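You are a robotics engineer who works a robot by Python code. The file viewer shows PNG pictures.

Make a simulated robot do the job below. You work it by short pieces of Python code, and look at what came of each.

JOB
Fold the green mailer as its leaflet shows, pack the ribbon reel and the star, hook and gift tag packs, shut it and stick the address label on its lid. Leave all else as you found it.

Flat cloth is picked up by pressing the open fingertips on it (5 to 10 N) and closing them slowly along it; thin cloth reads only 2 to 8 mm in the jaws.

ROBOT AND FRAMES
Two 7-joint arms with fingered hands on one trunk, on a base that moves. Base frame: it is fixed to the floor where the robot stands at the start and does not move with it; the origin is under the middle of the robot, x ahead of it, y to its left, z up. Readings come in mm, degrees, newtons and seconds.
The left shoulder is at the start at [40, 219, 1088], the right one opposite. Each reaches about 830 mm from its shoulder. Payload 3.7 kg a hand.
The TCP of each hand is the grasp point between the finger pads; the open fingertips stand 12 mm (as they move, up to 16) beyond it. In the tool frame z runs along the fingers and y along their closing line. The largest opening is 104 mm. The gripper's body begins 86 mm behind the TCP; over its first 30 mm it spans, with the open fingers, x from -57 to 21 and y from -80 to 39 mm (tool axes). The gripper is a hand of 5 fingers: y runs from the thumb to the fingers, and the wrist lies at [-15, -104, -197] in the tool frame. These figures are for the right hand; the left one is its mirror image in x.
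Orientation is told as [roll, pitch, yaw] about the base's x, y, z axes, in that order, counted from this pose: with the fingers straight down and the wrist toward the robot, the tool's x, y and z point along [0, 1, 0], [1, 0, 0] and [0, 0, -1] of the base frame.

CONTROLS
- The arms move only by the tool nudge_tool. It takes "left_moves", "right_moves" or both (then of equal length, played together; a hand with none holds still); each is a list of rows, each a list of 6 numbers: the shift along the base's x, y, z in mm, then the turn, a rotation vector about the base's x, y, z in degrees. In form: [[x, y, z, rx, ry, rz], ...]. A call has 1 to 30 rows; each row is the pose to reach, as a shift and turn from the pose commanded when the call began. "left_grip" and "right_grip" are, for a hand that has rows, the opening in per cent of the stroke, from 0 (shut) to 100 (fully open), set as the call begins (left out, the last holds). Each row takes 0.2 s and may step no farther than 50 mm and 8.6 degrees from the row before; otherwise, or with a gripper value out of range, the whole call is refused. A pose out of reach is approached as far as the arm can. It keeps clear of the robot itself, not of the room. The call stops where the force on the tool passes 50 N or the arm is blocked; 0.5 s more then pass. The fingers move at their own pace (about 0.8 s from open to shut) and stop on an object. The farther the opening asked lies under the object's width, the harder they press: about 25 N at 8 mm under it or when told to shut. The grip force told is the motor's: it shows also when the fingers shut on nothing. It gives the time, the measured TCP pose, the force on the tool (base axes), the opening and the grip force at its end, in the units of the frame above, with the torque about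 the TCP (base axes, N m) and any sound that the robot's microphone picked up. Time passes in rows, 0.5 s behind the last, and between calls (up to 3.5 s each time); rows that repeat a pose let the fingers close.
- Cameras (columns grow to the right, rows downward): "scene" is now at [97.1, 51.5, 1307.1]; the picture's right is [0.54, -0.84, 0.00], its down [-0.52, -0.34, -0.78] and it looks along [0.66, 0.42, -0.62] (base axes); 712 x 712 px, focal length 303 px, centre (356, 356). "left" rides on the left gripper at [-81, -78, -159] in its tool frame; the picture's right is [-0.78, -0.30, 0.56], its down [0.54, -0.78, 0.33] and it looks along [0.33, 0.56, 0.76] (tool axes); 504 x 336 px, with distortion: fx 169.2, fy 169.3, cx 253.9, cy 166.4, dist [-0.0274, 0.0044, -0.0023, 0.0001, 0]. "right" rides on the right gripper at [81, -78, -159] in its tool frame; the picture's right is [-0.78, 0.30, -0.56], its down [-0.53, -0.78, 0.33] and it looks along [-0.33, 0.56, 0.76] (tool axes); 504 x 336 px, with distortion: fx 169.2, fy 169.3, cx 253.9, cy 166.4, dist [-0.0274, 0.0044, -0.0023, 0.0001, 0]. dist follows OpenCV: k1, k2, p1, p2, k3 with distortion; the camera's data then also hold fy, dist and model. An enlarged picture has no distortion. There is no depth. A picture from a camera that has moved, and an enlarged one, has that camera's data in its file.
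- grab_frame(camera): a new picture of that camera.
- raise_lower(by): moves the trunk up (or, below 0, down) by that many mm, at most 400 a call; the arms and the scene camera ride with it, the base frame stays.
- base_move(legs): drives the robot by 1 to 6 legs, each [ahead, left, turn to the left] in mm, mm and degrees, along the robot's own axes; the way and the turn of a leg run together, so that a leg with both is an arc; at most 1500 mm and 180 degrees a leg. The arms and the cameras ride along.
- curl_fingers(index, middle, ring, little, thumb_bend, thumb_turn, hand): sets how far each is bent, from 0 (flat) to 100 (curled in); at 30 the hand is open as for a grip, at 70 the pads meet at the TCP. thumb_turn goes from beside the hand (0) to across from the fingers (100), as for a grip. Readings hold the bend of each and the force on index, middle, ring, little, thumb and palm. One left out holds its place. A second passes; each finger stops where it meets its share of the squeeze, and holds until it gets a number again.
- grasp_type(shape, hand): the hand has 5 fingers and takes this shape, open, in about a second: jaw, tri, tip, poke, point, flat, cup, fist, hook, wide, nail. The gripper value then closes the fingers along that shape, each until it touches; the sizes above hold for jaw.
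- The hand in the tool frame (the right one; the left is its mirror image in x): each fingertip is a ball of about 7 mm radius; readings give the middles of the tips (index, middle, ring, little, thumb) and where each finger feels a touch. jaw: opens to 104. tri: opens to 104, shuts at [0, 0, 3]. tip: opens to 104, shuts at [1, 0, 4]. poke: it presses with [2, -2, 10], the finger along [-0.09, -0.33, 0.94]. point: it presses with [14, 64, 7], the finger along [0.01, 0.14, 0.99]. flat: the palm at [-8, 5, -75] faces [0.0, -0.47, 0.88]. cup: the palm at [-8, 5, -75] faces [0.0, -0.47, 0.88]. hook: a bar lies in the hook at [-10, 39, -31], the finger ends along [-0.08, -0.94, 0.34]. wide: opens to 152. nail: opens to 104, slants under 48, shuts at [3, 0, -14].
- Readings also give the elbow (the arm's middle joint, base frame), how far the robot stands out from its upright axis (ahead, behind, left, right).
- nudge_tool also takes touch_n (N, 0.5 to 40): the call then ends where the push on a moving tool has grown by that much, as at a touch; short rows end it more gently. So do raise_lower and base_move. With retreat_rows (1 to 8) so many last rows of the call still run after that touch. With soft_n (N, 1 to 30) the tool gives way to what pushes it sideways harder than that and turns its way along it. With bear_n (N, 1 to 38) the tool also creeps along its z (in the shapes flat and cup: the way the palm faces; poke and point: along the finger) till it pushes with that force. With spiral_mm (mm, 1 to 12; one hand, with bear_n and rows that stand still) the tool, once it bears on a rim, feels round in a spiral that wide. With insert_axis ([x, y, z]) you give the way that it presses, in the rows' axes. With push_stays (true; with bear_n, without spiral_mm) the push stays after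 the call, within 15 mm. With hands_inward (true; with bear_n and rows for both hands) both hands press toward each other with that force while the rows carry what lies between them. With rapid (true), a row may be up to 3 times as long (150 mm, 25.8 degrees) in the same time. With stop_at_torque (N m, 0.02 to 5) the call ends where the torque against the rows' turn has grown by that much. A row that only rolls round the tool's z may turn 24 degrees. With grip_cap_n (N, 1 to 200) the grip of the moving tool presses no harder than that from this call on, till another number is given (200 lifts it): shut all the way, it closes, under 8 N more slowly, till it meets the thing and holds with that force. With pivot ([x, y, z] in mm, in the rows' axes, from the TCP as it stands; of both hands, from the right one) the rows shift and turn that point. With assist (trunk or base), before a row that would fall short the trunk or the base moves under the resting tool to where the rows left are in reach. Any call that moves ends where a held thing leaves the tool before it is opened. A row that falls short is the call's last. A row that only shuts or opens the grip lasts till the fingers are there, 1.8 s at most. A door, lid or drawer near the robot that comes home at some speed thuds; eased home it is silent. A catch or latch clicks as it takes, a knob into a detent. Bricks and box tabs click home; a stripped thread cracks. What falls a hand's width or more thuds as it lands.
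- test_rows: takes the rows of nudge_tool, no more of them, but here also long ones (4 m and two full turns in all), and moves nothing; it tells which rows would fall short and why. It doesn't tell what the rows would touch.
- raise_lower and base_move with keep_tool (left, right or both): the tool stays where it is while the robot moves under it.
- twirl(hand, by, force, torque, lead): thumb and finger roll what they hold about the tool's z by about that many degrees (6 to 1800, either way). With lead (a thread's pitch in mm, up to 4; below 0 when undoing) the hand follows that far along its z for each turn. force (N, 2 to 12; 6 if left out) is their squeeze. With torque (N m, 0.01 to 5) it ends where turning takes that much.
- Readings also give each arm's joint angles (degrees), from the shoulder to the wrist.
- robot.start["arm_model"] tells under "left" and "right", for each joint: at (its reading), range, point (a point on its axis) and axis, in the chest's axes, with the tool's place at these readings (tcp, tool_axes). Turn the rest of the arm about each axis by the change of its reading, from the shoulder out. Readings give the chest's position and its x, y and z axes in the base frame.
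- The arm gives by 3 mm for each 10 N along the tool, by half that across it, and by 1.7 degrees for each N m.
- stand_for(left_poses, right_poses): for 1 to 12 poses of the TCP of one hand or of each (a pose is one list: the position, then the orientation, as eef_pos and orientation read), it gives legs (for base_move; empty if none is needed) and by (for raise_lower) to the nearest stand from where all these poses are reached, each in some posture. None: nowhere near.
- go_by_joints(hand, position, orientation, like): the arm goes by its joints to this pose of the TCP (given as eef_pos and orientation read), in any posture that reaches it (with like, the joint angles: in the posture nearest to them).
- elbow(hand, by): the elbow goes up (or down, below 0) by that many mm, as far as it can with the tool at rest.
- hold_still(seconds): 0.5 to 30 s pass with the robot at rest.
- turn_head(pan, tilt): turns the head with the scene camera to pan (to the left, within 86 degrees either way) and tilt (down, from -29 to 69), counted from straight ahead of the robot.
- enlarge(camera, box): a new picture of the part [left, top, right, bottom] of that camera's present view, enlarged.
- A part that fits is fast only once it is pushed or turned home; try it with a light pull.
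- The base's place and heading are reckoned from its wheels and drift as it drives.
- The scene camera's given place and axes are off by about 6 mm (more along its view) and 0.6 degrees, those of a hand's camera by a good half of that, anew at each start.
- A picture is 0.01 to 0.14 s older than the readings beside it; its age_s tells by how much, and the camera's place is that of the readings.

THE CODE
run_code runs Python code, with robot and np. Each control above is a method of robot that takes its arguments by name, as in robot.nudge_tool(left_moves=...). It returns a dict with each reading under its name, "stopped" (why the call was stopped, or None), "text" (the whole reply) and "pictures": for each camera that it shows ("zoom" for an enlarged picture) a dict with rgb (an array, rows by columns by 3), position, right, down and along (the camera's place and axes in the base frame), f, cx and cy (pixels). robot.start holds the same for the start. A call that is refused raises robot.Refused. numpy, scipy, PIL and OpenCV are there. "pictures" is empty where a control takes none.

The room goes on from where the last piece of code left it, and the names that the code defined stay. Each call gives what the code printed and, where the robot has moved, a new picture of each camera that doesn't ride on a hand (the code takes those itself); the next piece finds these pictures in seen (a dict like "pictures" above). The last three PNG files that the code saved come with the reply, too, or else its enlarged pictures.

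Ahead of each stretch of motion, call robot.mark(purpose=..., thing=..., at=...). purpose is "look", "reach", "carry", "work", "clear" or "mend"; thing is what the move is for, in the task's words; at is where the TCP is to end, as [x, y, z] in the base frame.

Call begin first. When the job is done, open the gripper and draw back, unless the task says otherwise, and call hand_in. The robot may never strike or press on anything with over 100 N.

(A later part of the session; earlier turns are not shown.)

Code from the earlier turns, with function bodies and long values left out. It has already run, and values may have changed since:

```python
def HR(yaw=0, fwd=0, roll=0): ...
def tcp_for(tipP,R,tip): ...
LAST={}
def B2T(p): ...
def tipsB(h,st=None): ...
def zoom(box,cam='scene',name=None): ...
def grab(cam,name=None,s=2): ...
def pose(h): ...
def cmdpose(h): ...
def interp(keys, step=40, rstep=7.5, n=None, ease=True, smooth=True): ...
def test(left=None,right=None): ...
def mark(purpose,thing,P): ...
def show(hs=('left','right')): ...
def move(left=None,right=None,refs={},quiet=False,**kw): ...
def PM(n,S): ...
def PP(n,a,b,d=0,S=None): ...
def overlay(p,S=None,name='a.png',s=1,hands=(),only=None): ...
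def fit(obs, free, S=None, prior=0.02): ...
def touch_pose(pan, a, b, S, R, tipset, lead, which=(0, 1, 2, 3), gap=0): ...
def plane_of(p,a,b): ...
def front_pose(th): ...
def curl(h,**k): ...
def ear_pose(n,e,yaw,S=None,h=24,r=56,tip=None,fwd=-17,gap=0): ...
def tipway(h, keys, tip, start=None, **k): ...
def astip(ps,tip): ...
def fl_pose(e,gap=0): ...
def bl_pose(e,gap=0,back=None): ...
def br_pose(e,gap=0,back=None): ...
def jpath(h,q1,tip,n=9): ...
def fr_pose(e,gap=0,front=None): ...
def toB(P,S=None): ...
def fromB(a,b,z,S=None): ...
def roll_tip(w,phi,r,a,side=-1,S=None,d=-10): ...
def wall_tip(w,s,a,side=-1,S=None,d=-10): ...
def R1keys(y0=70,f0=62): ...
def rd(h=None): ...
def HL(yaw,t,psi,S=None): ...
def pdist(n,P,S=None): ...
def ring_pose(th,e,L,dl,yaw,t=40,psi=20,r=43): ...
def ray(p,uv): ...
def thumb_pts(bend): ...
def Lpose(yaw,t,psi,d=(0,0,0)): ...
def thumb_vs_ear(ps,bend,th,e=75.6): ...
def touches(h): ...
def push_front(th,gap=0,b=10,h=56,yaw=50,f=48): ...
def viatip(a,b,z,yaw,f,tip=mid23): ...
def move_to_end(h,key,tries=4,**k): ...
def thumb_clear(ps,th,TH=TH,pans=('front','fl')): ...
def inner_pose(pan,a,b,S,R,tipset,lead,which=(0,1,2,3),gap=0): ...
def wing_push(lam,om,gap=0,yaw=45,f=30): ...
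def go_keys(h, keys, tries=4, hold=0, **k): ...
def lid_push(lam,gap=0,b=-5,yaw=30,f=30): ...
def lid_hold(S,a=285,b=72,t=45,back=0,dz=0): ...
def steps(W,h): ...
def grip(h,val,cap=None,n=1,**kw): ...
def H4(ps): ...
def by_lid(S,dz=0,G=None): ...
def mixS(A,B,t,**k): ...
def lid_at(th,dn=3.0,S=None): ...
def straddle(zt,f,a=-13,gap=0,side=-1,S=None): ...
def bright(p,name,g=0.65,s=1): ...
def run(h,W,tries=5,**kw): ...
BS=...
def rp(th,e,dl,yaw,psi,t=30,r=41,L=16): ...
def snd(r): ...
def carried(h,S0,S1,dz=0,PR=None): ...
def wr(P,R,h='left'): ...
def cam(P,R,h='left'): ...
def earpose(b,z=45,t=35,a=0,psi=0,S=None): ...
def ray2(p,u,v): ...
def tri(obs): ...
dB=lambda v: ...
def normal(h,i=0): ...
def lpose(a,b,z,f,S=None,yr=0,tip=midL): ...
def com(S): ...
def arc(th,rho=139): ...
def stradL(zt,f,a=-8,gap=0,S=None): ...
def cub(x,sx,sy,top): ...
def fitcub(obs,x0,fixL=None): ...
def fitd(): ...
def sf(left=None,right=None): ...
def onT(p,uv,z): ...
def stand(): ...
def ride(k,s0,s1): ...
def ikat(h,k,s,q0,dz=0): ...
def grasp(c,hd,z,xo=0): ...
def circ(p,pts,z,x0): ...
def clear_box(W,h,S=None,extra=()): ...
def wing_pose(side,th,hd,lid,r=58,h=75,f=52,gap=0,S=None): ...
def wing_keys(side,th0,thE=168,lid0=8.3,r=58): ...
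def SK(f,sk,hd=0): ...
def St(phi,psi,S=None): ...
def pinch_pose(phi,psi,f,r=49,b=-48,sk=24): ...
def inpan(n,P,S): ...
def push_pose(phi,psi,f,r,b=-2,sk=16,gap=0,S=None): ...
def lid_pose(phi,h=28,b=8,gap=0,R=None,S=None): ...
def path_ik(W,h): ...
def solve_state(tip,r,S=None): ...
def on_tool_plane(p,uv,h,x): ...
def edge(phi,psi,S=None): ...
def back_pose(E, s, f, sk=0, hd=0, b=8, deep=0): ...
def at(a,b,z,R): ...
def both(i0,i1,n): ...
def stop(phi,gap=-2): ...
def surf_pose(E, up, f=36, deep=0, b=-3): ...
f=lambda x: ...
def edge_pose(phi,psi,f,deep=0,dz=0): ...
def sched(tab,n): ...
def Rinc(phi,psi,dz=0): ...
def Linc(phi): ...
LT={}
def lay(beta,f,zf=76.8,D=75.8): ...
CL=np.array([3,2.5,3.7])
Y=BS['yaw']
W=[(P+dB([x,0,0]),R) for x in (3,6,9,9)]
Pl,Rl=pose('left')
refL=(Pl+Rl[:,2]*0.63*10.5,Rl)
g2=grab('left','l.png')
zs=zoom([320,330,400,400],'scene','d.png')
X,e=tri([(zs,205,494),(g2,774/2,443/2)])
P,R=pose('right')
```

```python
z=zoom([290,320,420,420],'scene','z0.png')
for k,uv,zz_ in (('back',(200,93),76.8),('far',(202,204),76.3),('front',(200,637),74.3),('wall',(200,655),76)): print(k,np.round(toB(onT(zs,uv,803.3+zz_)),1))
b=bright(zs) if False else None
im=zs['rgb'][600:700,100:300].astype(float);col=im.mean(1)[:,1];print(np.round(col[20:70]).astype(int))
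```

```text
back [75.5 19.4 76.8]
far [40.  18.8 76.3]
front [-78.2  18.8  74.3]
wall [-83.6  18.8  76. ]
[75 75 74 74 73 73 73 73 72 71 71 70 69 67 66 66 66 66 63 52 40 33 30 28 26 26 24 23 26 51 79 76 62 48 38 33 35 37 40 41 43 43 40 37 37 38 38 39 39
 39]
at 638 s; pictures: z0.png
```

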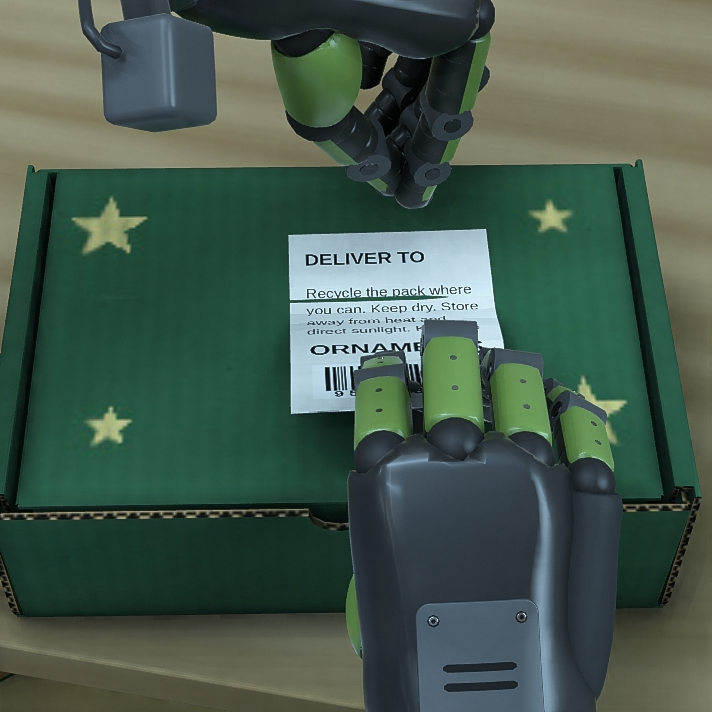

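```python
Rpin=HR(Y-70,6)
Ph=tcp_for(fromB(8,52,75.6+7),Rpin,CL)
mark('mend','lid of the green mailer',Ph)
W=interp([cmdpose('left'),(Ph+[0,0,14],Rpin),(Ph+[0,0,5],Rpin)],step=18)
r=move(left=W,quiet=True)
r=move(left=[(Ph+[0,0,z_],Rpin) for z_ in (2,-1,-4,-7)],touch_n=4)
r=move(left=[cmdpose('left')]*2,bear_n=10,push_stays=True)
P,R=cmdpose('right')
mark('mend','address label',P+dB([14,0,18]))
K=[(P+dB([x,0,z_]),HR(Y+0.6,f,-1.8)) for x,z_,f in ((1,3,68),(3,6,68.5),(5.5,9,69),(8,12,69.5),(10.5,15,70),(13,18,70.5))]
r=move(right=K,touch_n=4,grip_cap_n=12,right_grip=0);touches('right');show(['left'])
g2=grab('left','l.png');gz=zoom([170,150,310,250],'right','r.png')
zs=zoom([320,330,400,400],'scene','d.png')
```

```text
NOTE: ["stopped in row 4 (left hand): the force on the tool changed by as much as was asked; the commanded pose now lies on the row's line, as far along as the tool got"]
left P [746.8 185.3 888.6] ori [  0.2  -6.1 -59.1] F [0.3 0.1 0.6] Tq [0.01, -0.03, 0.01] w 0.3 ff [0.0, 0.0, 0.0, 0.0, 0.1, 0.1] q [40, 24, -34, 99, 63, -79, -26] elb [459. 420. 948.]
left P [747.  185.  888.3] ori [  0.3  -6.5 -59. ] F [0.1 1.2 8.3] Tq [-0.09, 0.01, -0.01] w 0.3 ff [0.1, 0.0, 0.0, 0.1, 0.0, 0.0] q [40, 24, -34, 99, 64, -78, -26] elb [456. 420. 946.]
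right P [716.1 105.4 921.9] ori [ -5.5 -70.3  16.4] F [-0.  -0.4  0.8] Tq [-0.01, 0.01, 0.02] w 0.0 ff [6.3, 3.5, 0.0, 0.0, 9.7, 0.1] q [7, 18, -60, 112, -90, -60, 88] elb [ 414. -235.  865.]
['right_touch: [[6.5, 1.1, 2.6], [-10.6, 0.8, 1.6], -, -, [0.1, -0.4, 3.0]]'] [6.3, 3.5, 0.0, 0.0, 9.7, 0.1] [70.0, 71.0, 71.0, 71.0, 70.0, 100.0] [0.2, -4.9, 2.1]
left P [747.  184.9 888.2] ori [  0.3  -6.6 -59. ] F [-0.6  1.3 11.1] Tq [-0.06, -0.01, 0.0] w 0.3 ff [0.1, 0.0, 0.0, 0.0, 0.1, 0.1] q [39, 24, -34, 99, 64, -78, -26] elb [455. 423. 948.]
at 644 s; pictures: scene, l.png, r.png, d.png
```

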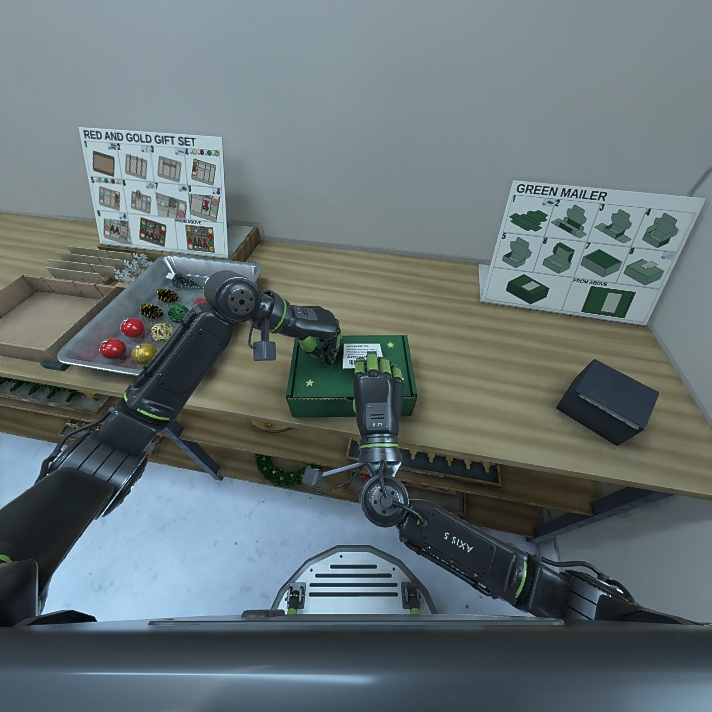

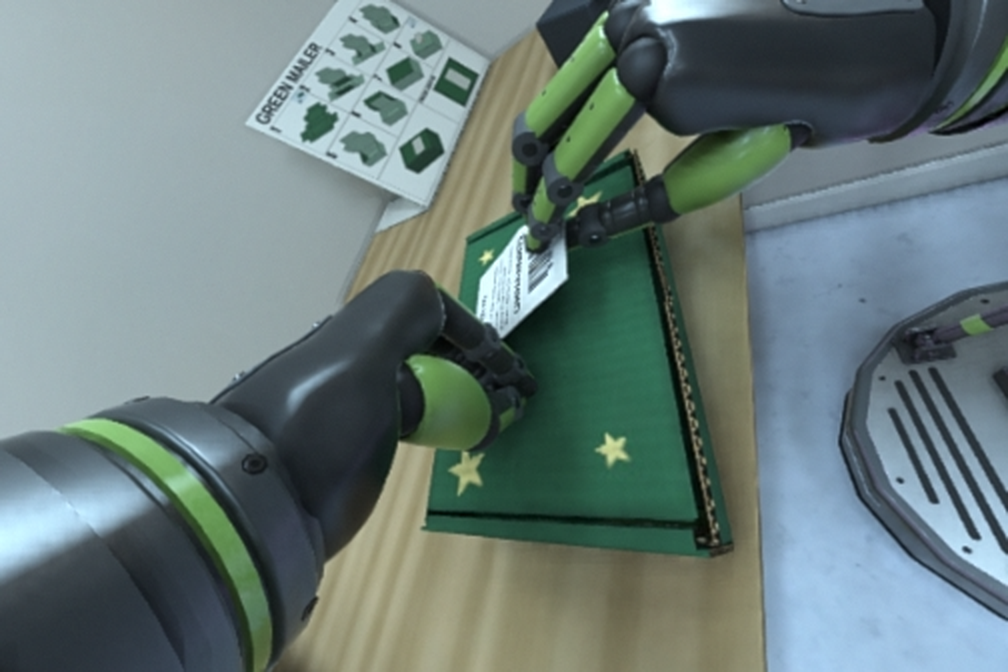

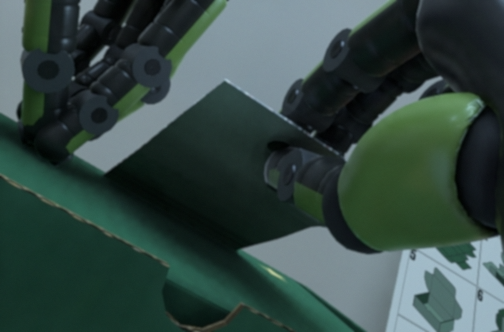

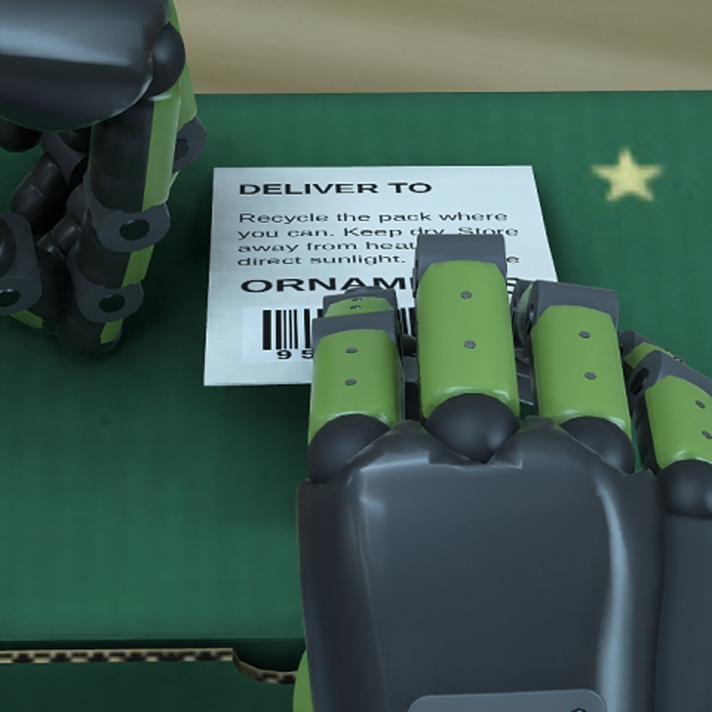

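```python
for k,uv in (('TL',(213,167)),('TR',(532,165)),('back',(213,93)),('star',(628,175))): print(k,np.round(toB(onT(zs,uv,803.3+76.5)),1))
P,R=pose('right');print(np.round(toB(P),1))
for k,o in {'BL':[(zs,204,386),(gz,226,80),(g2,569/2,279/2)],'TL':[(zs,213,167),(gz,104,175)],'TR':[(zs,532,165),(gz,238,249)]}.items():
    X,e=tri(o);X=B2T(X);LT[k]=R.T@(X-P);print(k,np.round(toB(X),1),np.round(e,1),np.round(LT[k],1))
print(np.linalg.norm(LT['TL']-LT['BL']))
```

```text
TL [51.  16.8 76.5]
TR [ 50.3 -59.7  76.5]
back [75.3 16.8 76.5]
star [ 46.7 -82.4  76.5]
[-41.6 -20.2 118.6]
BL [-53.4  17.7 126.1] [0.8 0.1 0.9] [ 37.8   4.3 -13.8]
TL [49.9 16.8 77.7] [0.1 0.1] [37.7 -6.6 99.8]
TR [ 49.1 -59.1  78.1] [0.4 0.4] [-38.2  -8.9  99.2]
114.13260242109766
at 644 s; pictures: none, as the robot has not moved
```

```python
H1=np.array([-0.2,0.2,24.1])
P,R=cmdpose('right');h0=toB(P+R@H1);print(np.round(h0,1))
def lay(beta,f,zf=76.8,D=75.9,af=57.0):
    Rr=HR(Y+1.0,f,-1.8);h=fromB(af-D*np.cos(np.radians(beta)),-20.3,zf+D*np.sin(np.radians(beta)))
    return h-Rr@H1,Rr
K=[lay(27,70.5,af=54.5),lay(25,70),lay(17,67),lay(9,62),lay(1.5,56)]
for Pq,Rq in K: print(np.round(toB(Pq),1))
WR=interp([(P,R)]+K,step=5,rstep=2.2)
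mark('carry','address label',K[-1][0])
t=test(right=WR)
if 'every row' in t['text']:
    r=move(right=WR+[WR[-1]],touch_n=4);touches('right')
zs=zoom([320,330,400,400],'scene','d.png')
g2=grab('left','l.png');gz=zoom([170,150,310,250],'right','r.png')
```

```text
[-18.8 -20.5 110.7]
[-35.9 -20.3 119.1]
[-34.5 -20.2 116.9]
[-37.9 -20.2 108.2]
[-39.3 -20.1  99.8]
[-39.  -20.   92.1]
TEST: every row is in reach
right fingertips at the last pose, as now bent (base frame): [[523.0, 513.0, 899.0], [535.0, 501.0, 901.0], [545.0, 486.0, 899.0], [549.0, 469.0, 907.0], [523.0, 503.0, 891.0]]
right P [717.3 105.9 896.7] ori [ -3.3 -55.9  14.9] F [-1.1 -2.4  1.2] Tq [-0.01, 0.02, 0.03] w 0.0 ff [6.3, 3.1, 1.6, 0.0, 10.2, 0.0] q [6, 16, -57, 117, -70, -59, 72] elb [ 402. -224.  861.]
['right_touch: [[6.0, 1.6, 4.0], [-11.4, 0.2, 1.8], [-26.3, -4.1, -0.3], -, [-0.1, 0.5, 2.8]]'] [6.3, 3.1, 1.6, 0.0, 10.2, 0.0] [70.0, 71.0, 71.0, 71.0, 70.0, 100.0] [0.2, -4.9, 2.1]
at 647 s; pictures: scene, d.png, l.png, r.png
```

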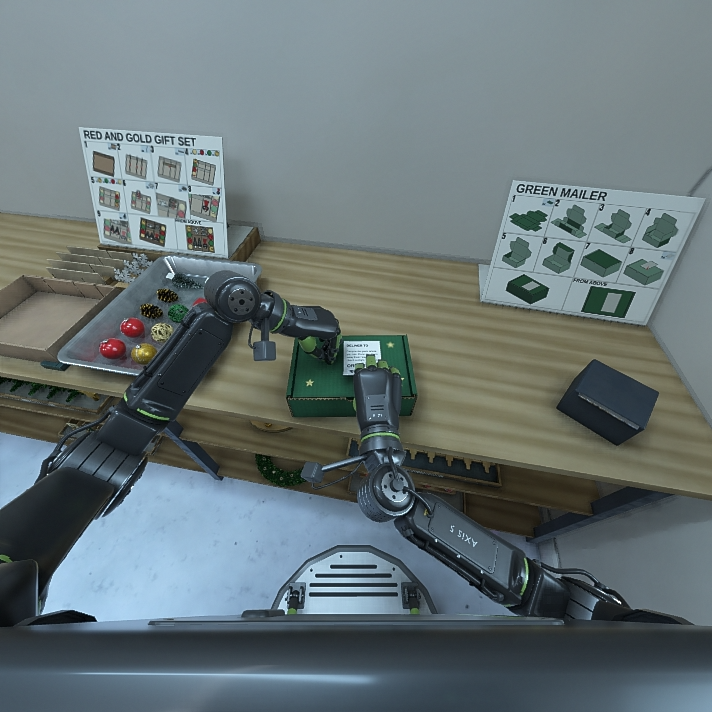

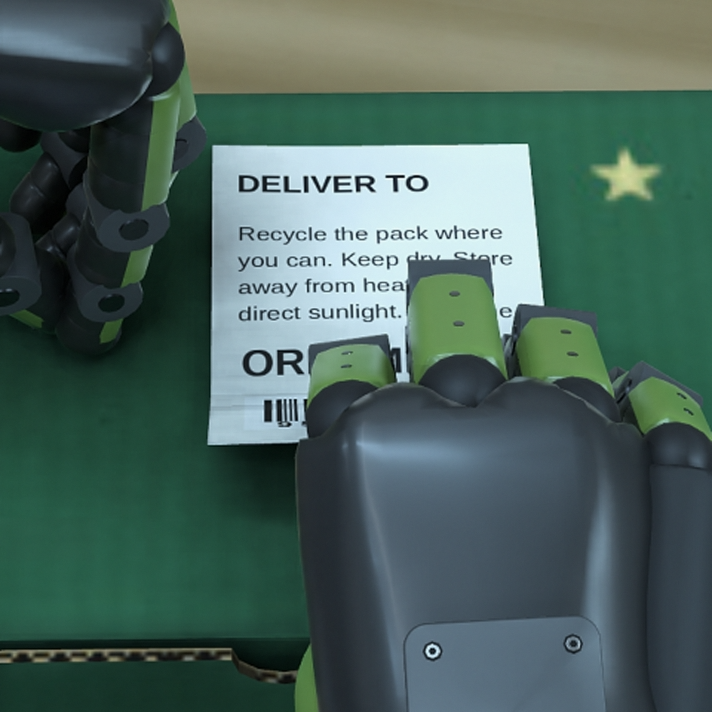

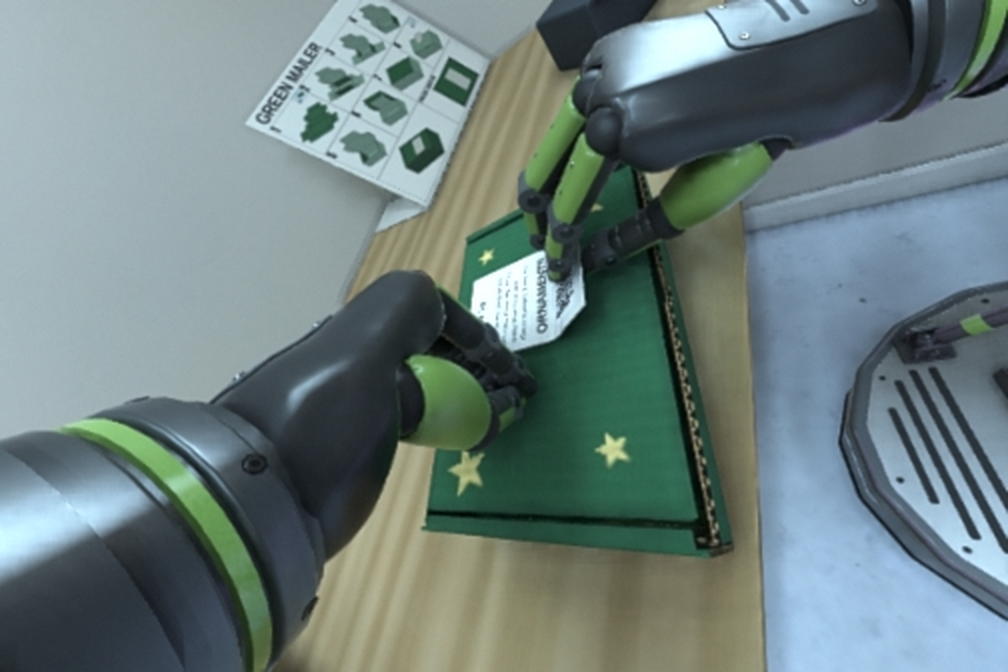

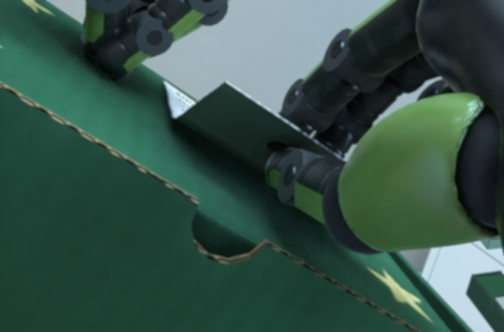

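```python
for k,uv in (('TL',(212,145)),('TR',(528,143))): print(k,np.round(toB(onT(zs,uv,803.3+76.5)),1))
Pl,Rl=pose('left');refL=(Pl+Rl[:,2]*0.63*11,Rl)
P1=tcp_for(fromB(8,-19,75.6+7),Rpin,CL);P2=tcp_for(fromB(41,-19,76.3+7),Rpin,CL)
mark('work','address label',P1)
W=[(Pl+[0,0,2],Rl)]+interp([(Pl+[0,0,2],Rl),(Pl+dB([3,-8,13]),Rpin),(P1+dB([3,12,14]),Rpin),(P1+[0,0,4],Rpin)],step=17)
t=test(left=W[1:])
r=move(left=W,refs={'left':refL},quiet=True)
r=move(left=[(P1+[0,0,z_],Rpin) for z_ in (1,-2,-5,-7,-7,-7,-7)]);print(np.round(toB(pose('left')[0]),1))
W=[(P1+[0,0,1],Rpin),(P1+dB([5,0,8]),Rpin),(P1+dB([20,0,10]),Rpin),(P2+[0,0,6],Rpin),(P2+[0,0,2],Rpin)]+[(P2+[0,0,z_],Rpin) for z_ in (-1,-3,-5,-5)]
Pm=pose('left')[0]
r=move(left=W,refs={'left':(P1+[0,0,-7],Rpin)})
r=move(left=[cmdpose('left')]*3,bear_n=18,push_stays=True);print(np.round(toB(pose('left')[0]),1));show(['right'])
zs=zoom([320,330,400,400],'scene','d.png')
g2=grab('left','l.png');gz=zoom([170,150,310,250],'right','r.png')
```

```text
TL [57.9 16.9 76.5]
TR [ 57.3 -59.4  76.5]
TEST: every row is in reach
left fingertips at the last pose, as now bent (base frame): [[551.0, 531.0, 887.0], [557.0, 547.0, 888.0], [565.0, 561.0, 891.0], [572.0, 575.0, 903.0], [550.0, 540.0, 890.0]]
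left P [762.6 115.6 890.5] ori [ -0.   -6.7 -59. ] F [-1.3  2.9 12.9] Tq [-0.09, 0.1, 0.02] w 0.3 ff [0.1, 0.0, 0.1, 0.0, 0.0, 0.0] q [43, 15, -40, 95, 57, -77, -20] elb [485. 379. 949.]
[  6.  -19.   87.2]
left P [794.8 121.8 889.7] ori [  0.3  -6.5 -58.9] F [-1.2 -0.3  9.8] Tq [-0.04, 0.02, 0.0] w 0.3 ff [0.1, 0.0, 0.0, 0.1, 0.0, 0.0] q [47, 13, -39, 86, 59, -75, -25] elb [503. 370. 964.]
left P [794.7 120.6 891.5] ori [  0.3  -6.9 -59. ] F [-2.1  2.5 16.7] Tq [-0.07, 0.04, -0.01] w 0.3 ff [0.1, 0.0, 0.1, 0.0, 0.0, 0.0] q [47, 13, -39, 86, 59, -75, -26] elb [505. 369. 965.]
[ 38.5 -20.1  88.2]
right P [719.  105.5 896.2] ori [ -3.2 -55.9  14.8] F [ 0.8 -0.2  1. ] Tq [0.01, -0.02, 0.0] w 0.1 ff [5.8, 2.6, 1.1, 0.0, 9.1, 0.0] q [6, 16, -56, 116, -70, -58, 72] elb [ 405. -222.  861.]
at 652 s; pictures: scene, d.png, l.png, r.png
```

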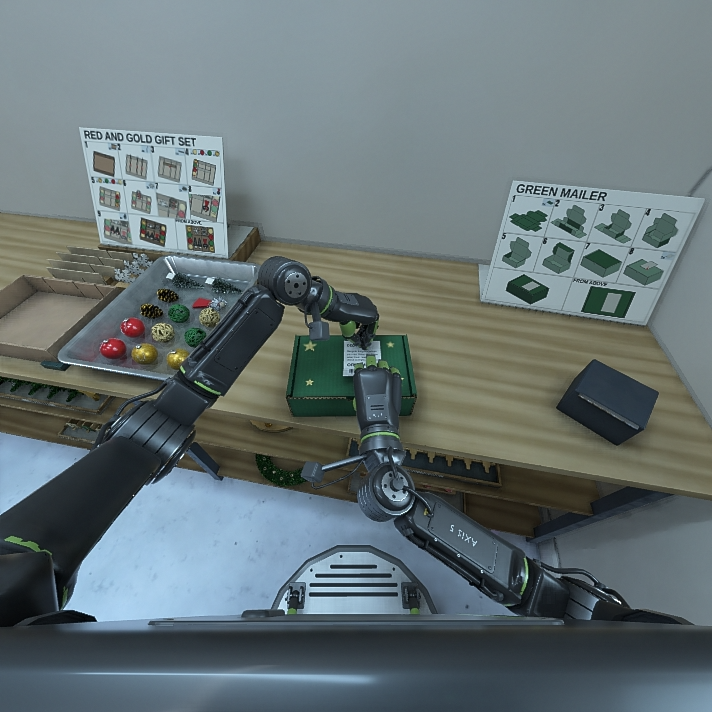

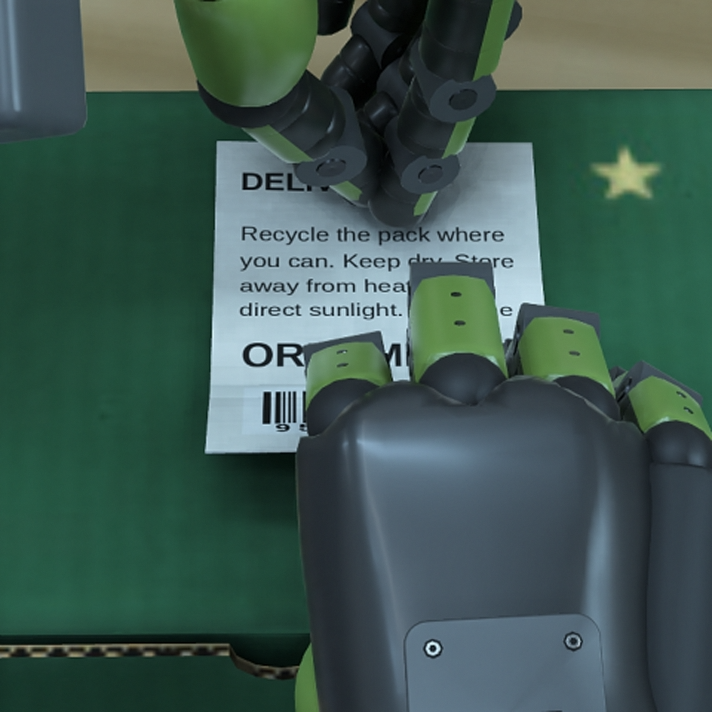

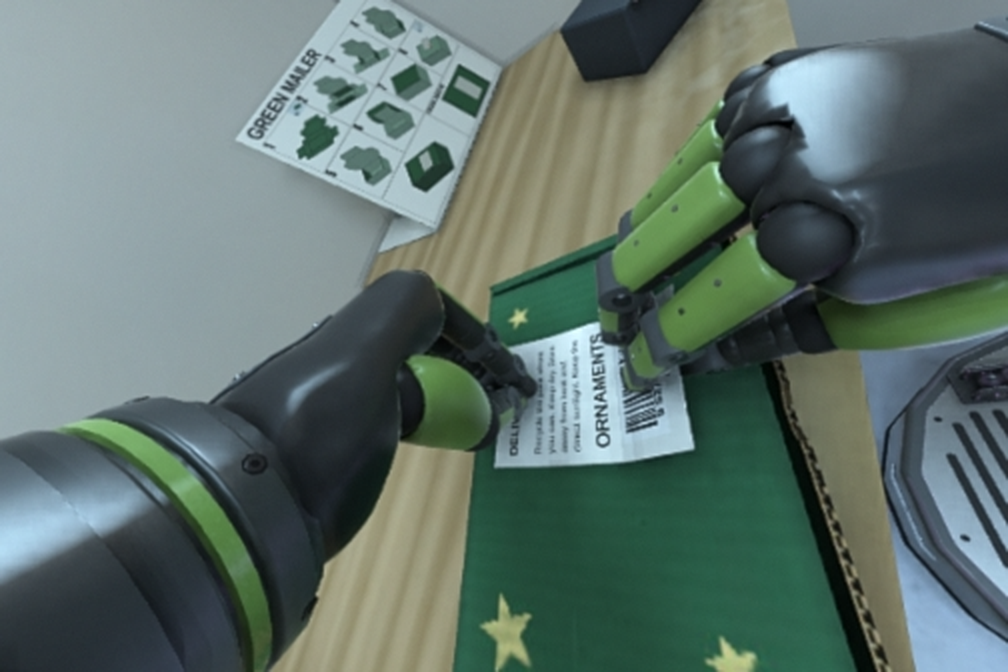

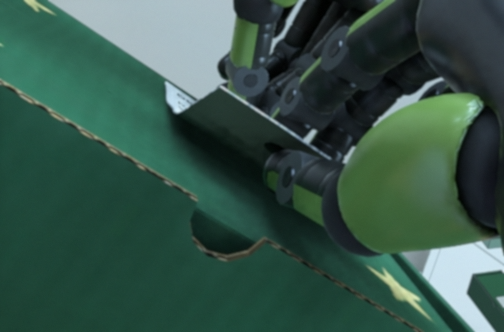

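```python
mark('clear','address label',pose('right')[0]+dB([-40,0,8]))
curl('right',index=45,middle=45,ring=45,little=45);touches('right');show(['right'])
P,R=cmdpose('right')
W=[(P+dB([-x,0,z_]),R) for x,z_ in ((1,0),(2.5,0),(4.5,0),(7,0),(10,0),(14,0),(18,0),(23,0))]
r=move(right=W,touch_n=3);touches('right');show(['left'])
P,R=pose('right');print(np.round(toB(P),1),[np.round(R.T@(B2T(t)-P),1) for t in tipsB('right')])
zs=zoom([320,330,400,400],'scene','d.png')
g2=grab('left','l.png');gz=zoom([190,175,290,240],'right','r.png')
```

```text
None [62.0, 61.0, 59.0, 56.0, 72.0, 100.0] [[7.4, 16.1, 4.4], [-10.0, 19.5, 3.5], [-27.5, 19.1, 4.3], [-46.8, 24.0, -9.2], [-0.1, -6.0, 2.4]] [0.0, 0.0, 0.1, 0.0, 0.9, 0.0]
['right_touch: [-, -, -, -, [0.1, 1.4, 2.6]]'] [0.0, 0.0, 0.1, 0.0, 0.9, 0.0] [62.0, 61.0, 59.0, 56.0, 72.0, 100.0] [-0.1, -6.0, 2.4]
right P [718.4 104.9 896.1] ori [ -3.2 -55.9  14.7] F [1.3 0.2 0.4] Tq [0.01, 0.01, 0.0] w 8.9 ff [0.0, 0.0, 0.1, 0.0, 0.9, 0.0] q [6, 16, -56, 116, -70, -59, 72] elb [ 405. -222.  861.]
NOTE: ["stopped in row 4 (right hand): the force on the tool changed by as much as was asked; the commanded pose now lies on the row's line, as far along as the tool got"]
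right P [716.7 105.6 896.7] ori [ -3.2 -56.   14.6] F [-0.5  0.1 -0.2] Tq [-0.03, 0.01, 0.01] w 28.7 ff [0.0, 0.0, 0.1, 0.0, 0.6, 0.0] q [5, 16, -57, 117, -70, -59, 72] elb [ 402. -223.  861.]
['right_touch: [-, -, -, -, [0.0, 1.1, 2.5]]'] [0.0, 0.0, 0.1, 0.0, 0.6, 0.0] [46.0, 45.0, 45.0, 51.0, 75.0, 100.0] [0.8, -6.1, 2.5]
left P [794.8 120.5 891.5] ori [  0.3  -6.9 -59. ] F [-1.4  2.6 17.3] Tq [-0.08, 0.04, -0.01] w 0.3 ff [0.1, 0.0, 0.0, 0.0, 0.1, 0.0] q [47, 13, -39, 86, 59, -75, -26] elb [505. 369. 965.]
[-41.  -20.2  93.4] [array([ 9.4, 36.6,  5.4]), array([-11.1,  39.7,   3.9]), array([-30. ,  38.3,   2.8]), array([-39.8,  32.1, -10.5]), array([ 0.8, -6.1,  2.5])]
at 655 s; pictures: scene, d.png, l.png, r.png
```

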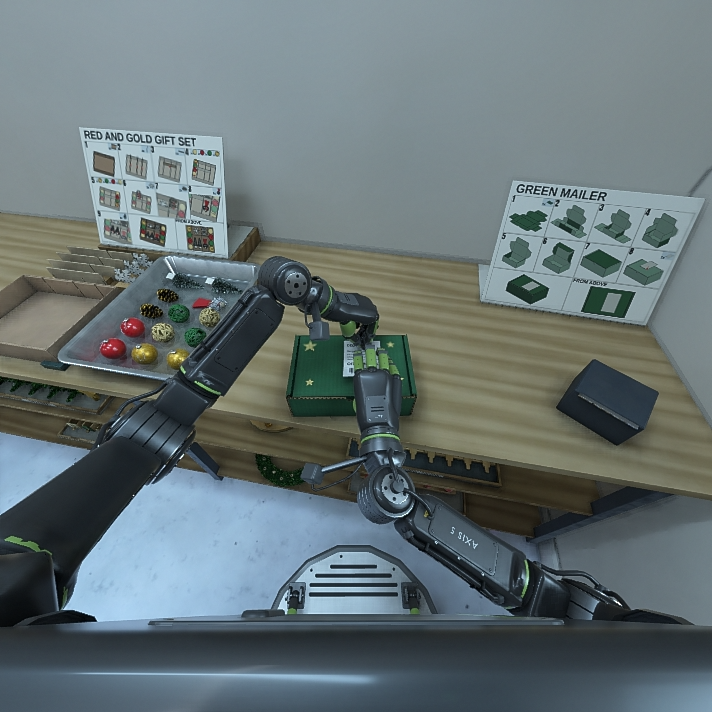

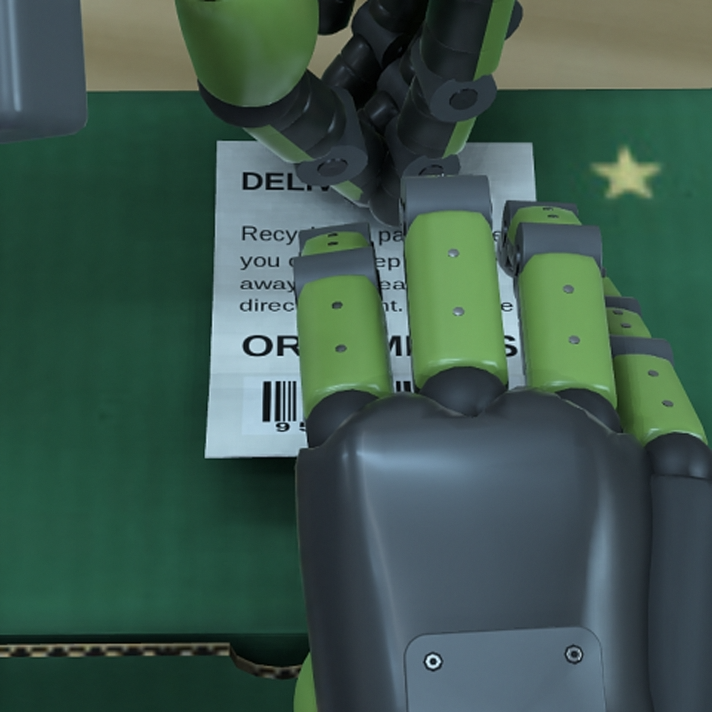

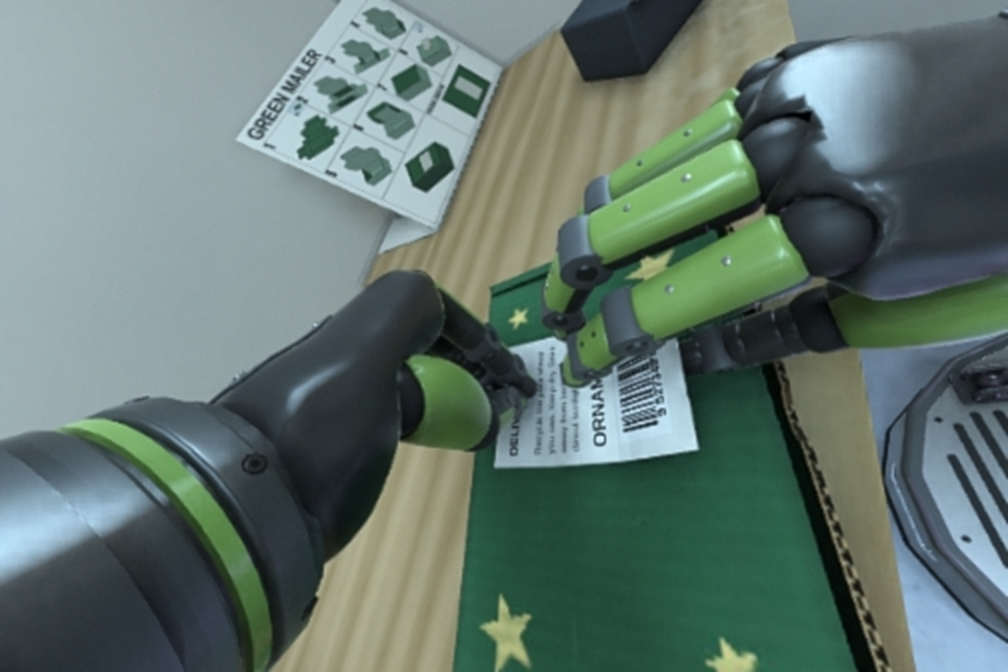

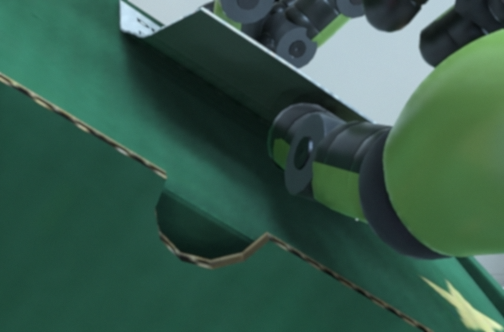

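```python
p1=zoom([320,330,400,400],'scene','a.png')
p2=grab('right','b.png')
p3=grab('left','c.png')
show()
```

```text
left P [794.8 120.5 891.5] ori [  0.3  -6.9 -59. ] F [-1.4  2.6 17.3] Tq [-0.08, 0.04, -0.01] w 0.3 ff [0.1, 0.0, 0.0, 0.0, 0.1, 0.0] q [47, 13, -39, 86, 59, -75, -26] elb [505. 369. 965.]
right P [716.7 105.6 896.7] ori [ -3.2 -56.   14.6] F [-0.5  0.1 -0.2] Tq [-0.03, 0.01, 0.01] w 28.7 ff [0.0, 0.0, 0.1, 0.0, 0.6, 0.0] q [5, 16, -57, 117, -70, -59, 72] elb [ 402. -223.  861.]
at 655 s; pictures: a.png, b.png, c.png
```

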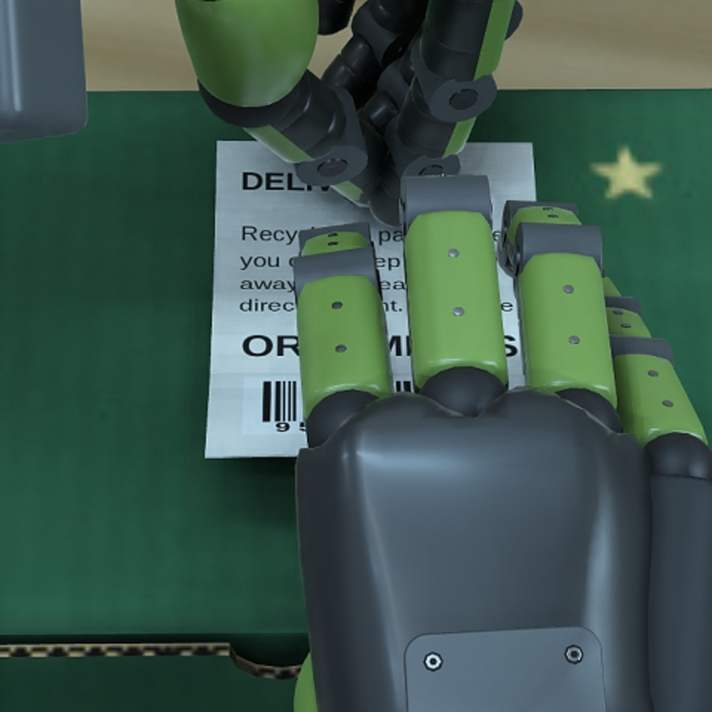

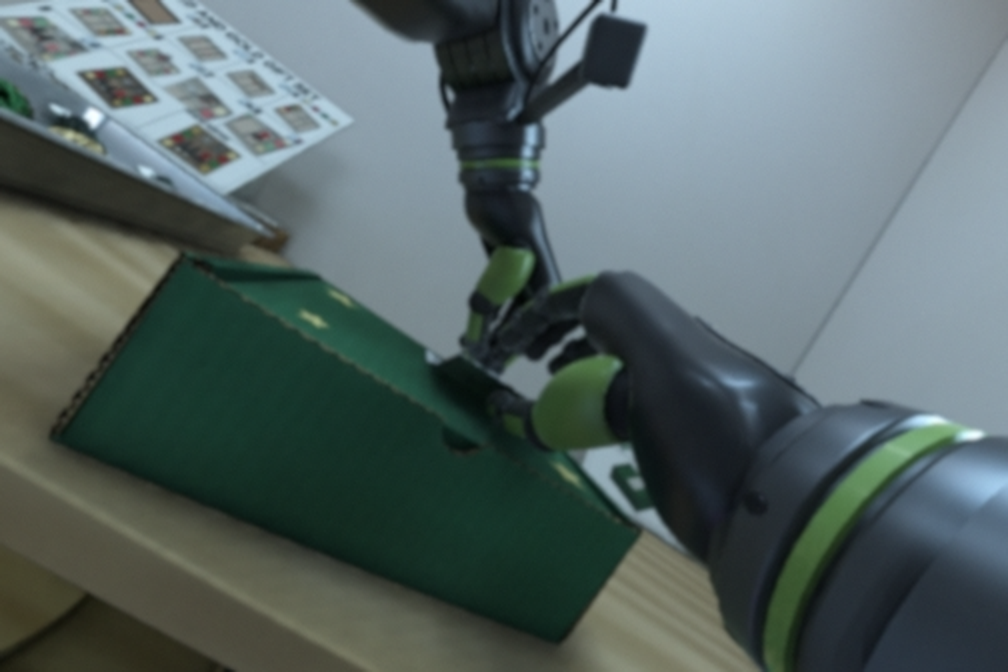

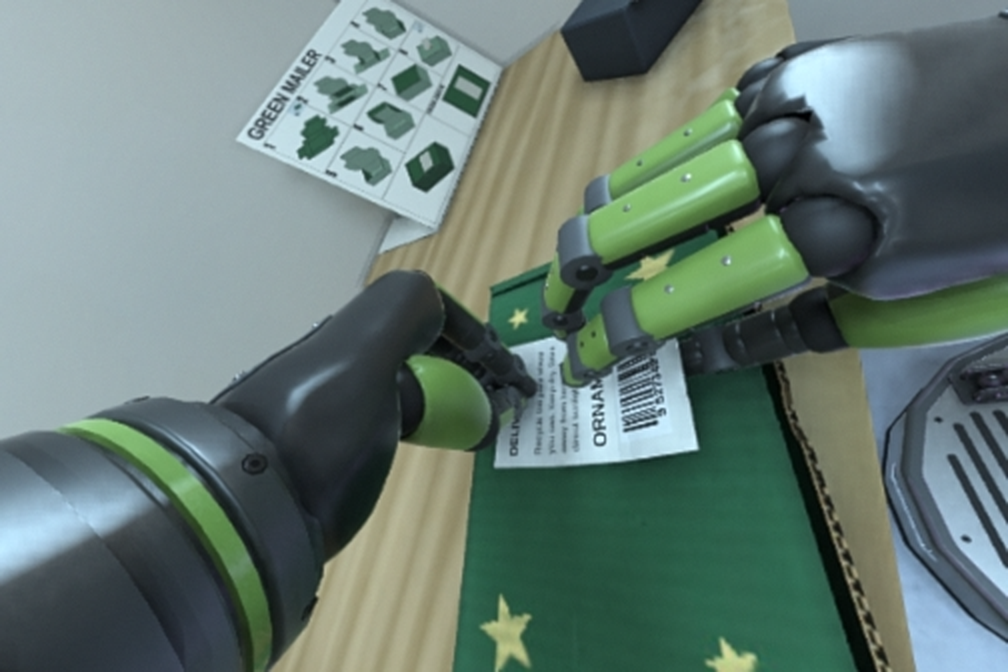

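```python
print(tipsB('right')); print(touches('right')); print(touches('left'))
z1=zoom([200,160,290,220],'right','a.png')
z2=zoom([270,140,400,240],'left','b.png')
print({k:(v if k not in ('pictures','text') else '...') for k,v in LAST.items()} if isinstance(LAST,dict) else LAST)
```

```text
[[530.6 528.4 923.7]
 [545.9 515.  927.8]
 [558.7 501.  927.8]
 [556.1 483.7 930.4]
 [520.  502.5 890.2]]
['right_touch: [-, -, -, -, [0.0, 1.1, 2.5]]'] [0.0, 0.0, 0.1, 0.0, 0.6, 0.0] [46.0, 45.0, 45.0, 51.0, 75.0, 100.0] [0.8, -6.1, 2.5]
None
[] [0.1, 0.0, 0.0, 0.0, 0.1, 0.0] [71.0, 72.0, 71.0, 71.0, 73.0, 100.0] [1.6, -1.9, 0.5]
None
{'stopped': "stopped in row 4 (right hand): the force on the tool changed by as much as was asked; the commanded pose now lies on the row's line, as far along as the tool got", 'text': '...', 't': 655.0, 'left_eef_pos': [576.1, 560.6, 891.5], 'left_orientation': [0.3, -6.9, -23.4], 'left_ft_force': [-2.6, 1.3, 17.3], 'left_ft_torque': [-0.09, -0.01, -0.01], 'left_gripper_width': 0.3, 'left_gripper_force': 13.8, 'left_shape': 'jaw', 'left_bend': [71.0, 72.0, 71.0, 71.0, 73.0, 100.0], 'left_finger forces': [0.1, 0.0, 0.0, 0.0, 0.1, 0.0], 'left_fingertips': [[-6.6, 2.7, 4.1], [10.4, 1.9, 3.6], [26.7, 3.8, -0.1], [42.0, 5.4, -11.8], [1.6, -1.9, 0.5]], 'left_joint angles': [46.7, 13.0, -39.3, 86.0, 58.7, -75.0, -25.6], 'left_elbow': [195.7, 593.9, 964.6], 'right_eef_pos': [521.3, 503.1, 896.7], 'right_orientation': [-3.2, -56.0, 50.2], 'right_ft_force': [-0.5, -0.2, -0.2], 'right_ft_torque': [-0.03, -0.01, 0.01], 'right_gripper_width': 28.7, 'right_gripper_force': 0.4, 'right_shape': 'fingers', 'right_bend': [46.0, 45.0, 45.0, 51.0, 75.0, 100.0], 'right_finger forces': [0.0, 0.0, 0.1, 0.0, 0.6, 0.0], 'right_fingertips': [[9.4, 36.6, 5.4], [-11.1, 39.7, 3.9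], [-30.0, 38.3, 2.8], [-39.8, 32.1, -10.5], [0.8, -6.1, 2.5]], 'right_joint angles': [5.1, 16.0, -56.6, 116.8, -70.3, -58.6, 71.6], 'right_elbow': [456.3, 52.8, 861.3], 'trunk travel left (down, up)': [-405.0, 67.0], 'robot x, y, heading': [195.2, 200.4, 45.1], 'stands out': [586.0, 342.0, 353.0, 359.0], 'chest position': [195.5, 200.1, 1167.8], 'chest axes': [[0.7056, 0.7086, 0.0006], [-0.7086, 0.7056, -0.0005], [-0.0008, 0.0, 1.0]], 'head pan, tilt': [0.1, 50.0], 'arm_model': {'left': {'at': [-29.04, 67.71, 71.69, 127.1, 85.28, -98.55, 15.84], 'range': [[-66.0, 170.0], [-23.0, 147.0], [-147.0, 147.0], [2.0, 144.0], [-164.0, 164.0], [-115.0, 115.0], [-172.0, 172.0]], 'point': [[39.4, 148.4, 0.9], [39.4, 217.0, 1.0], [21.9, 305.1, -30.3], [-4.9, 517.8, -91.3], [63.3, 511.4, -24.4], [196.7, 457.2, 113.2], [229.8, 457.3, 69.3]], 'axis': [[0.0, -1.0, -0.002], [0.8745, 0.001, -0.485], [0.184, -0.9259, 0.3299], [0.6893, -0.1177, -0.7148], [-0.6698, 0.2723, -0.6908], [-0.2183, -0.9614, -0.1673], [-0.6023, -0.0021, 0.7983]], 'slides': [False, False, False, False, False, False, False], 'tcp': [301.3, 442.8, -84.0], 'tool_axes': [[0.0005, 1.0, 0.003], [1.0, -0.0005, 0.0006], [0.0006, 0.003, -1.0]]}, 'right': {'at': [113.92, 15.07, -77.51, 103.73, -100.34, 101.52, -93.73], 'range': [[-66.0, 170.0], [-23.0, 147.0], [-147.0, 147.0], [2.0, 144.0], [-164.0, 164.0], [-115.0, 115.0], [-172.0, 172.0]], 'point': [[39.4, -152.8, 0.3], [39.4, -221.3, 0.2], [123.4, -246.1, 37.4], [322.2, -285.2, 130.4], [333.5, -194.2, 158.3], [319.7, 0.3, 198.3], [352.8, 0.5, 154.4]], 'axis': [[0.0, -1.0, -0.002], [0.406, 0.0018, -0.9139], [0.8825, -0.2607, 0.3915], [-0.4477, -0.2106, 0.869], [-0.0695, 0.9771, 0.201], [-0.7966, 0.0669, -0.6008], [0.6023, 0.0026, -0.7983]], 'slides': [False, False, False, False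, False, False, False], 'tcp': [424.2, 16.0, 1.1], 'tool_axes': [[-0.0001, 1.0, 0.0031], [1.0, 0.0001, 0.0006], [0.0006, 0.0031, -1.0]]}}, "left joints allow a turn about the tool's z of": [80.0, -120.0], 'left_touch': [None, None, [30.7, 1.4, 7.5], None, None], 'stopped in row 8 (left hand)': "the force on the tool changed by as much as was asked; the commanded pose now lies on the row's line, as far along as the tool got", 'left_still pressing with': 18, "right joints allow a turn about the tool's z of": [50.0, -310.0], 'right_touch': [None, None, None, None, [0.0, 1.1, 2.5]], 'left_mean force': [-2.74, 0.92, 17.03], 'right_mean force': [0.49, -0.02, -0.14], 'right_still pressing with': 14, 'stopped in row 5 (left hand)': "the force on the tool changed by as much as was asked; the commanded pose now lies on the row's line, as far along as the tool got", 'right hand out of reach, approached as far as the arm can': "row 11 (row 11: the arm would meet the robot's body; short by 27.0 mm and 2.0 degrees)", 'stopped in row 3 (left hand)': "the force on the tool changed by as much as was asked; the commanded pose now lies on the row's line, as far along as the tool got", 'stopped in row 13 (left hand)': 'the held thing left the tool; the commanded pose is now the measured one', 'stopped in row 12 (right hand)': "the force on the tool changed by as much as was asked; the commanded pose now lies on the row's line, as far along as the tool got", 'stopped in row 2 (right hand)': 'the held thing left the tool; the commanded pose is now the measured one', 'stopped in row 3 (right hand)': 'the held thing left the tool; the commanded pose is now the measured one', 'stopped in row 4 (right hand)': "the force on the tool changed by as much as was asked; the commanded pose now lies on the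 row's line, as far along as the tool got", 'stopped in row 6 (left hand)': 'the held thing left the tool; the commanded pose is now the measured one', 'heard': 'click, click', 'stopped in row 5 (right hand)': "the force on the tool changed by as much as was asked; the commanded pose now lies on the row's line, as far along as the tool got", 'stopped in row 4 (left hand)': "the force on the tool changed by as much as was asked; the commanded pose now lies on the row's line, as far along as the tool got"}
at 655 s; pictures: a.png, b.png
```

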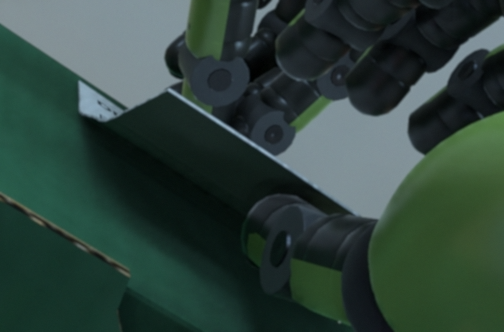

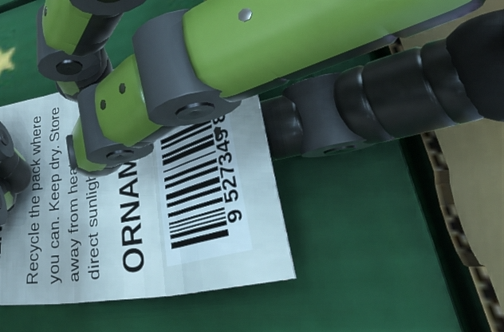

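```python
P,R=pose('right');th=np.array(LAST['right_fingertips'][4]);T0=P+R@th;print('thumb',toB(T0))
keys=[(P,R)]
for s in (0.25,0.5,0.75,1):
    Rk=HR(Y+1,56-32*s);keys.append((tcp_for(T0+dB([-3*s,0,-1.5*s]),Rk,th),Rk))
W=interp(keys,n=10)
test(right=W)
```

```text
thumb [-42.3 -19.6  86.9]
TEST: every row is in reach
right fingertips at the last pose, as now bent (base frame): [[540.0, 535.0, 904.0], [556.0, 523.0, 906.0], [568.0, 509.0, 906.0], [568.0, 494.0, 916.0], [518.0, 500.0, 888.0]]
at 655 s; pictures: scene
```

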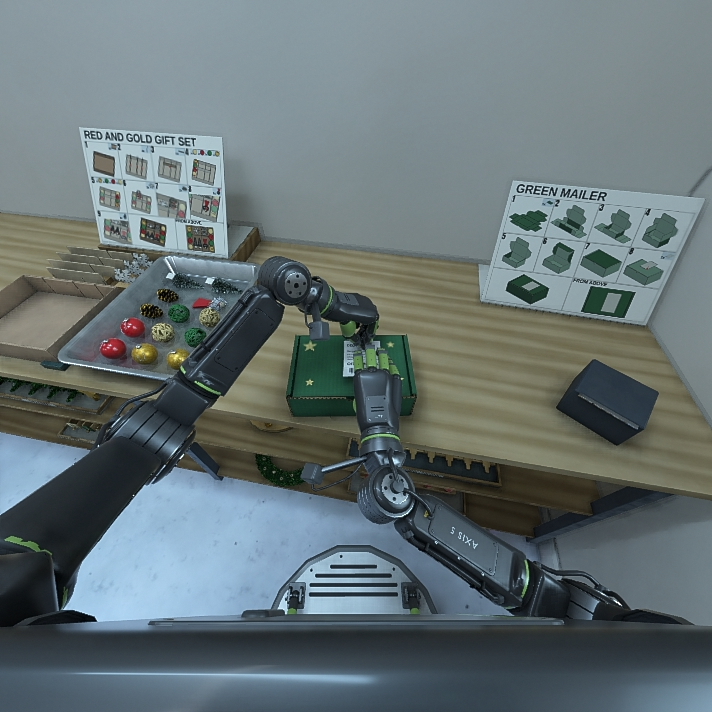

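```python
mark('work','address label: peel the thumb off its glue side',W[-1][0])
r=move(right=W,touch_n=4)
print(r['stopped']);touches('right');print(toB(B2T(tipsB('right')[4])))
p1=zoom([320,330,400,400],'scene','a.png')
z1=zoom([170,130,320,230],'right','b.png')
z2=zoom([230,130,400,250],'left','c.png')
```

```text
right P [716.3 104.8 893.1] ori [  0.  -24.1  11.8] F [-0.3 -0.   0.2] Tq [0.0, -0.01, -0.04] w 30.4 ff [0.1, 0.1, 0.0, 0.0, 0.1, 0.0] q [19, 10, -51, 124, -25, -87, 46] elb [ 470. -185.  873.]
None
[] [0.1, 0.1, 0.0, 0.0, 0.1, 0.0] [45.0, 45.0, 43.0, 45.0, 75.0, 100.0] [-0.3, -6.2, 2.6]
[-46.1 -21.2  84.9]
at 658 s; pictures: scene, a.png, b.png, c.png
```

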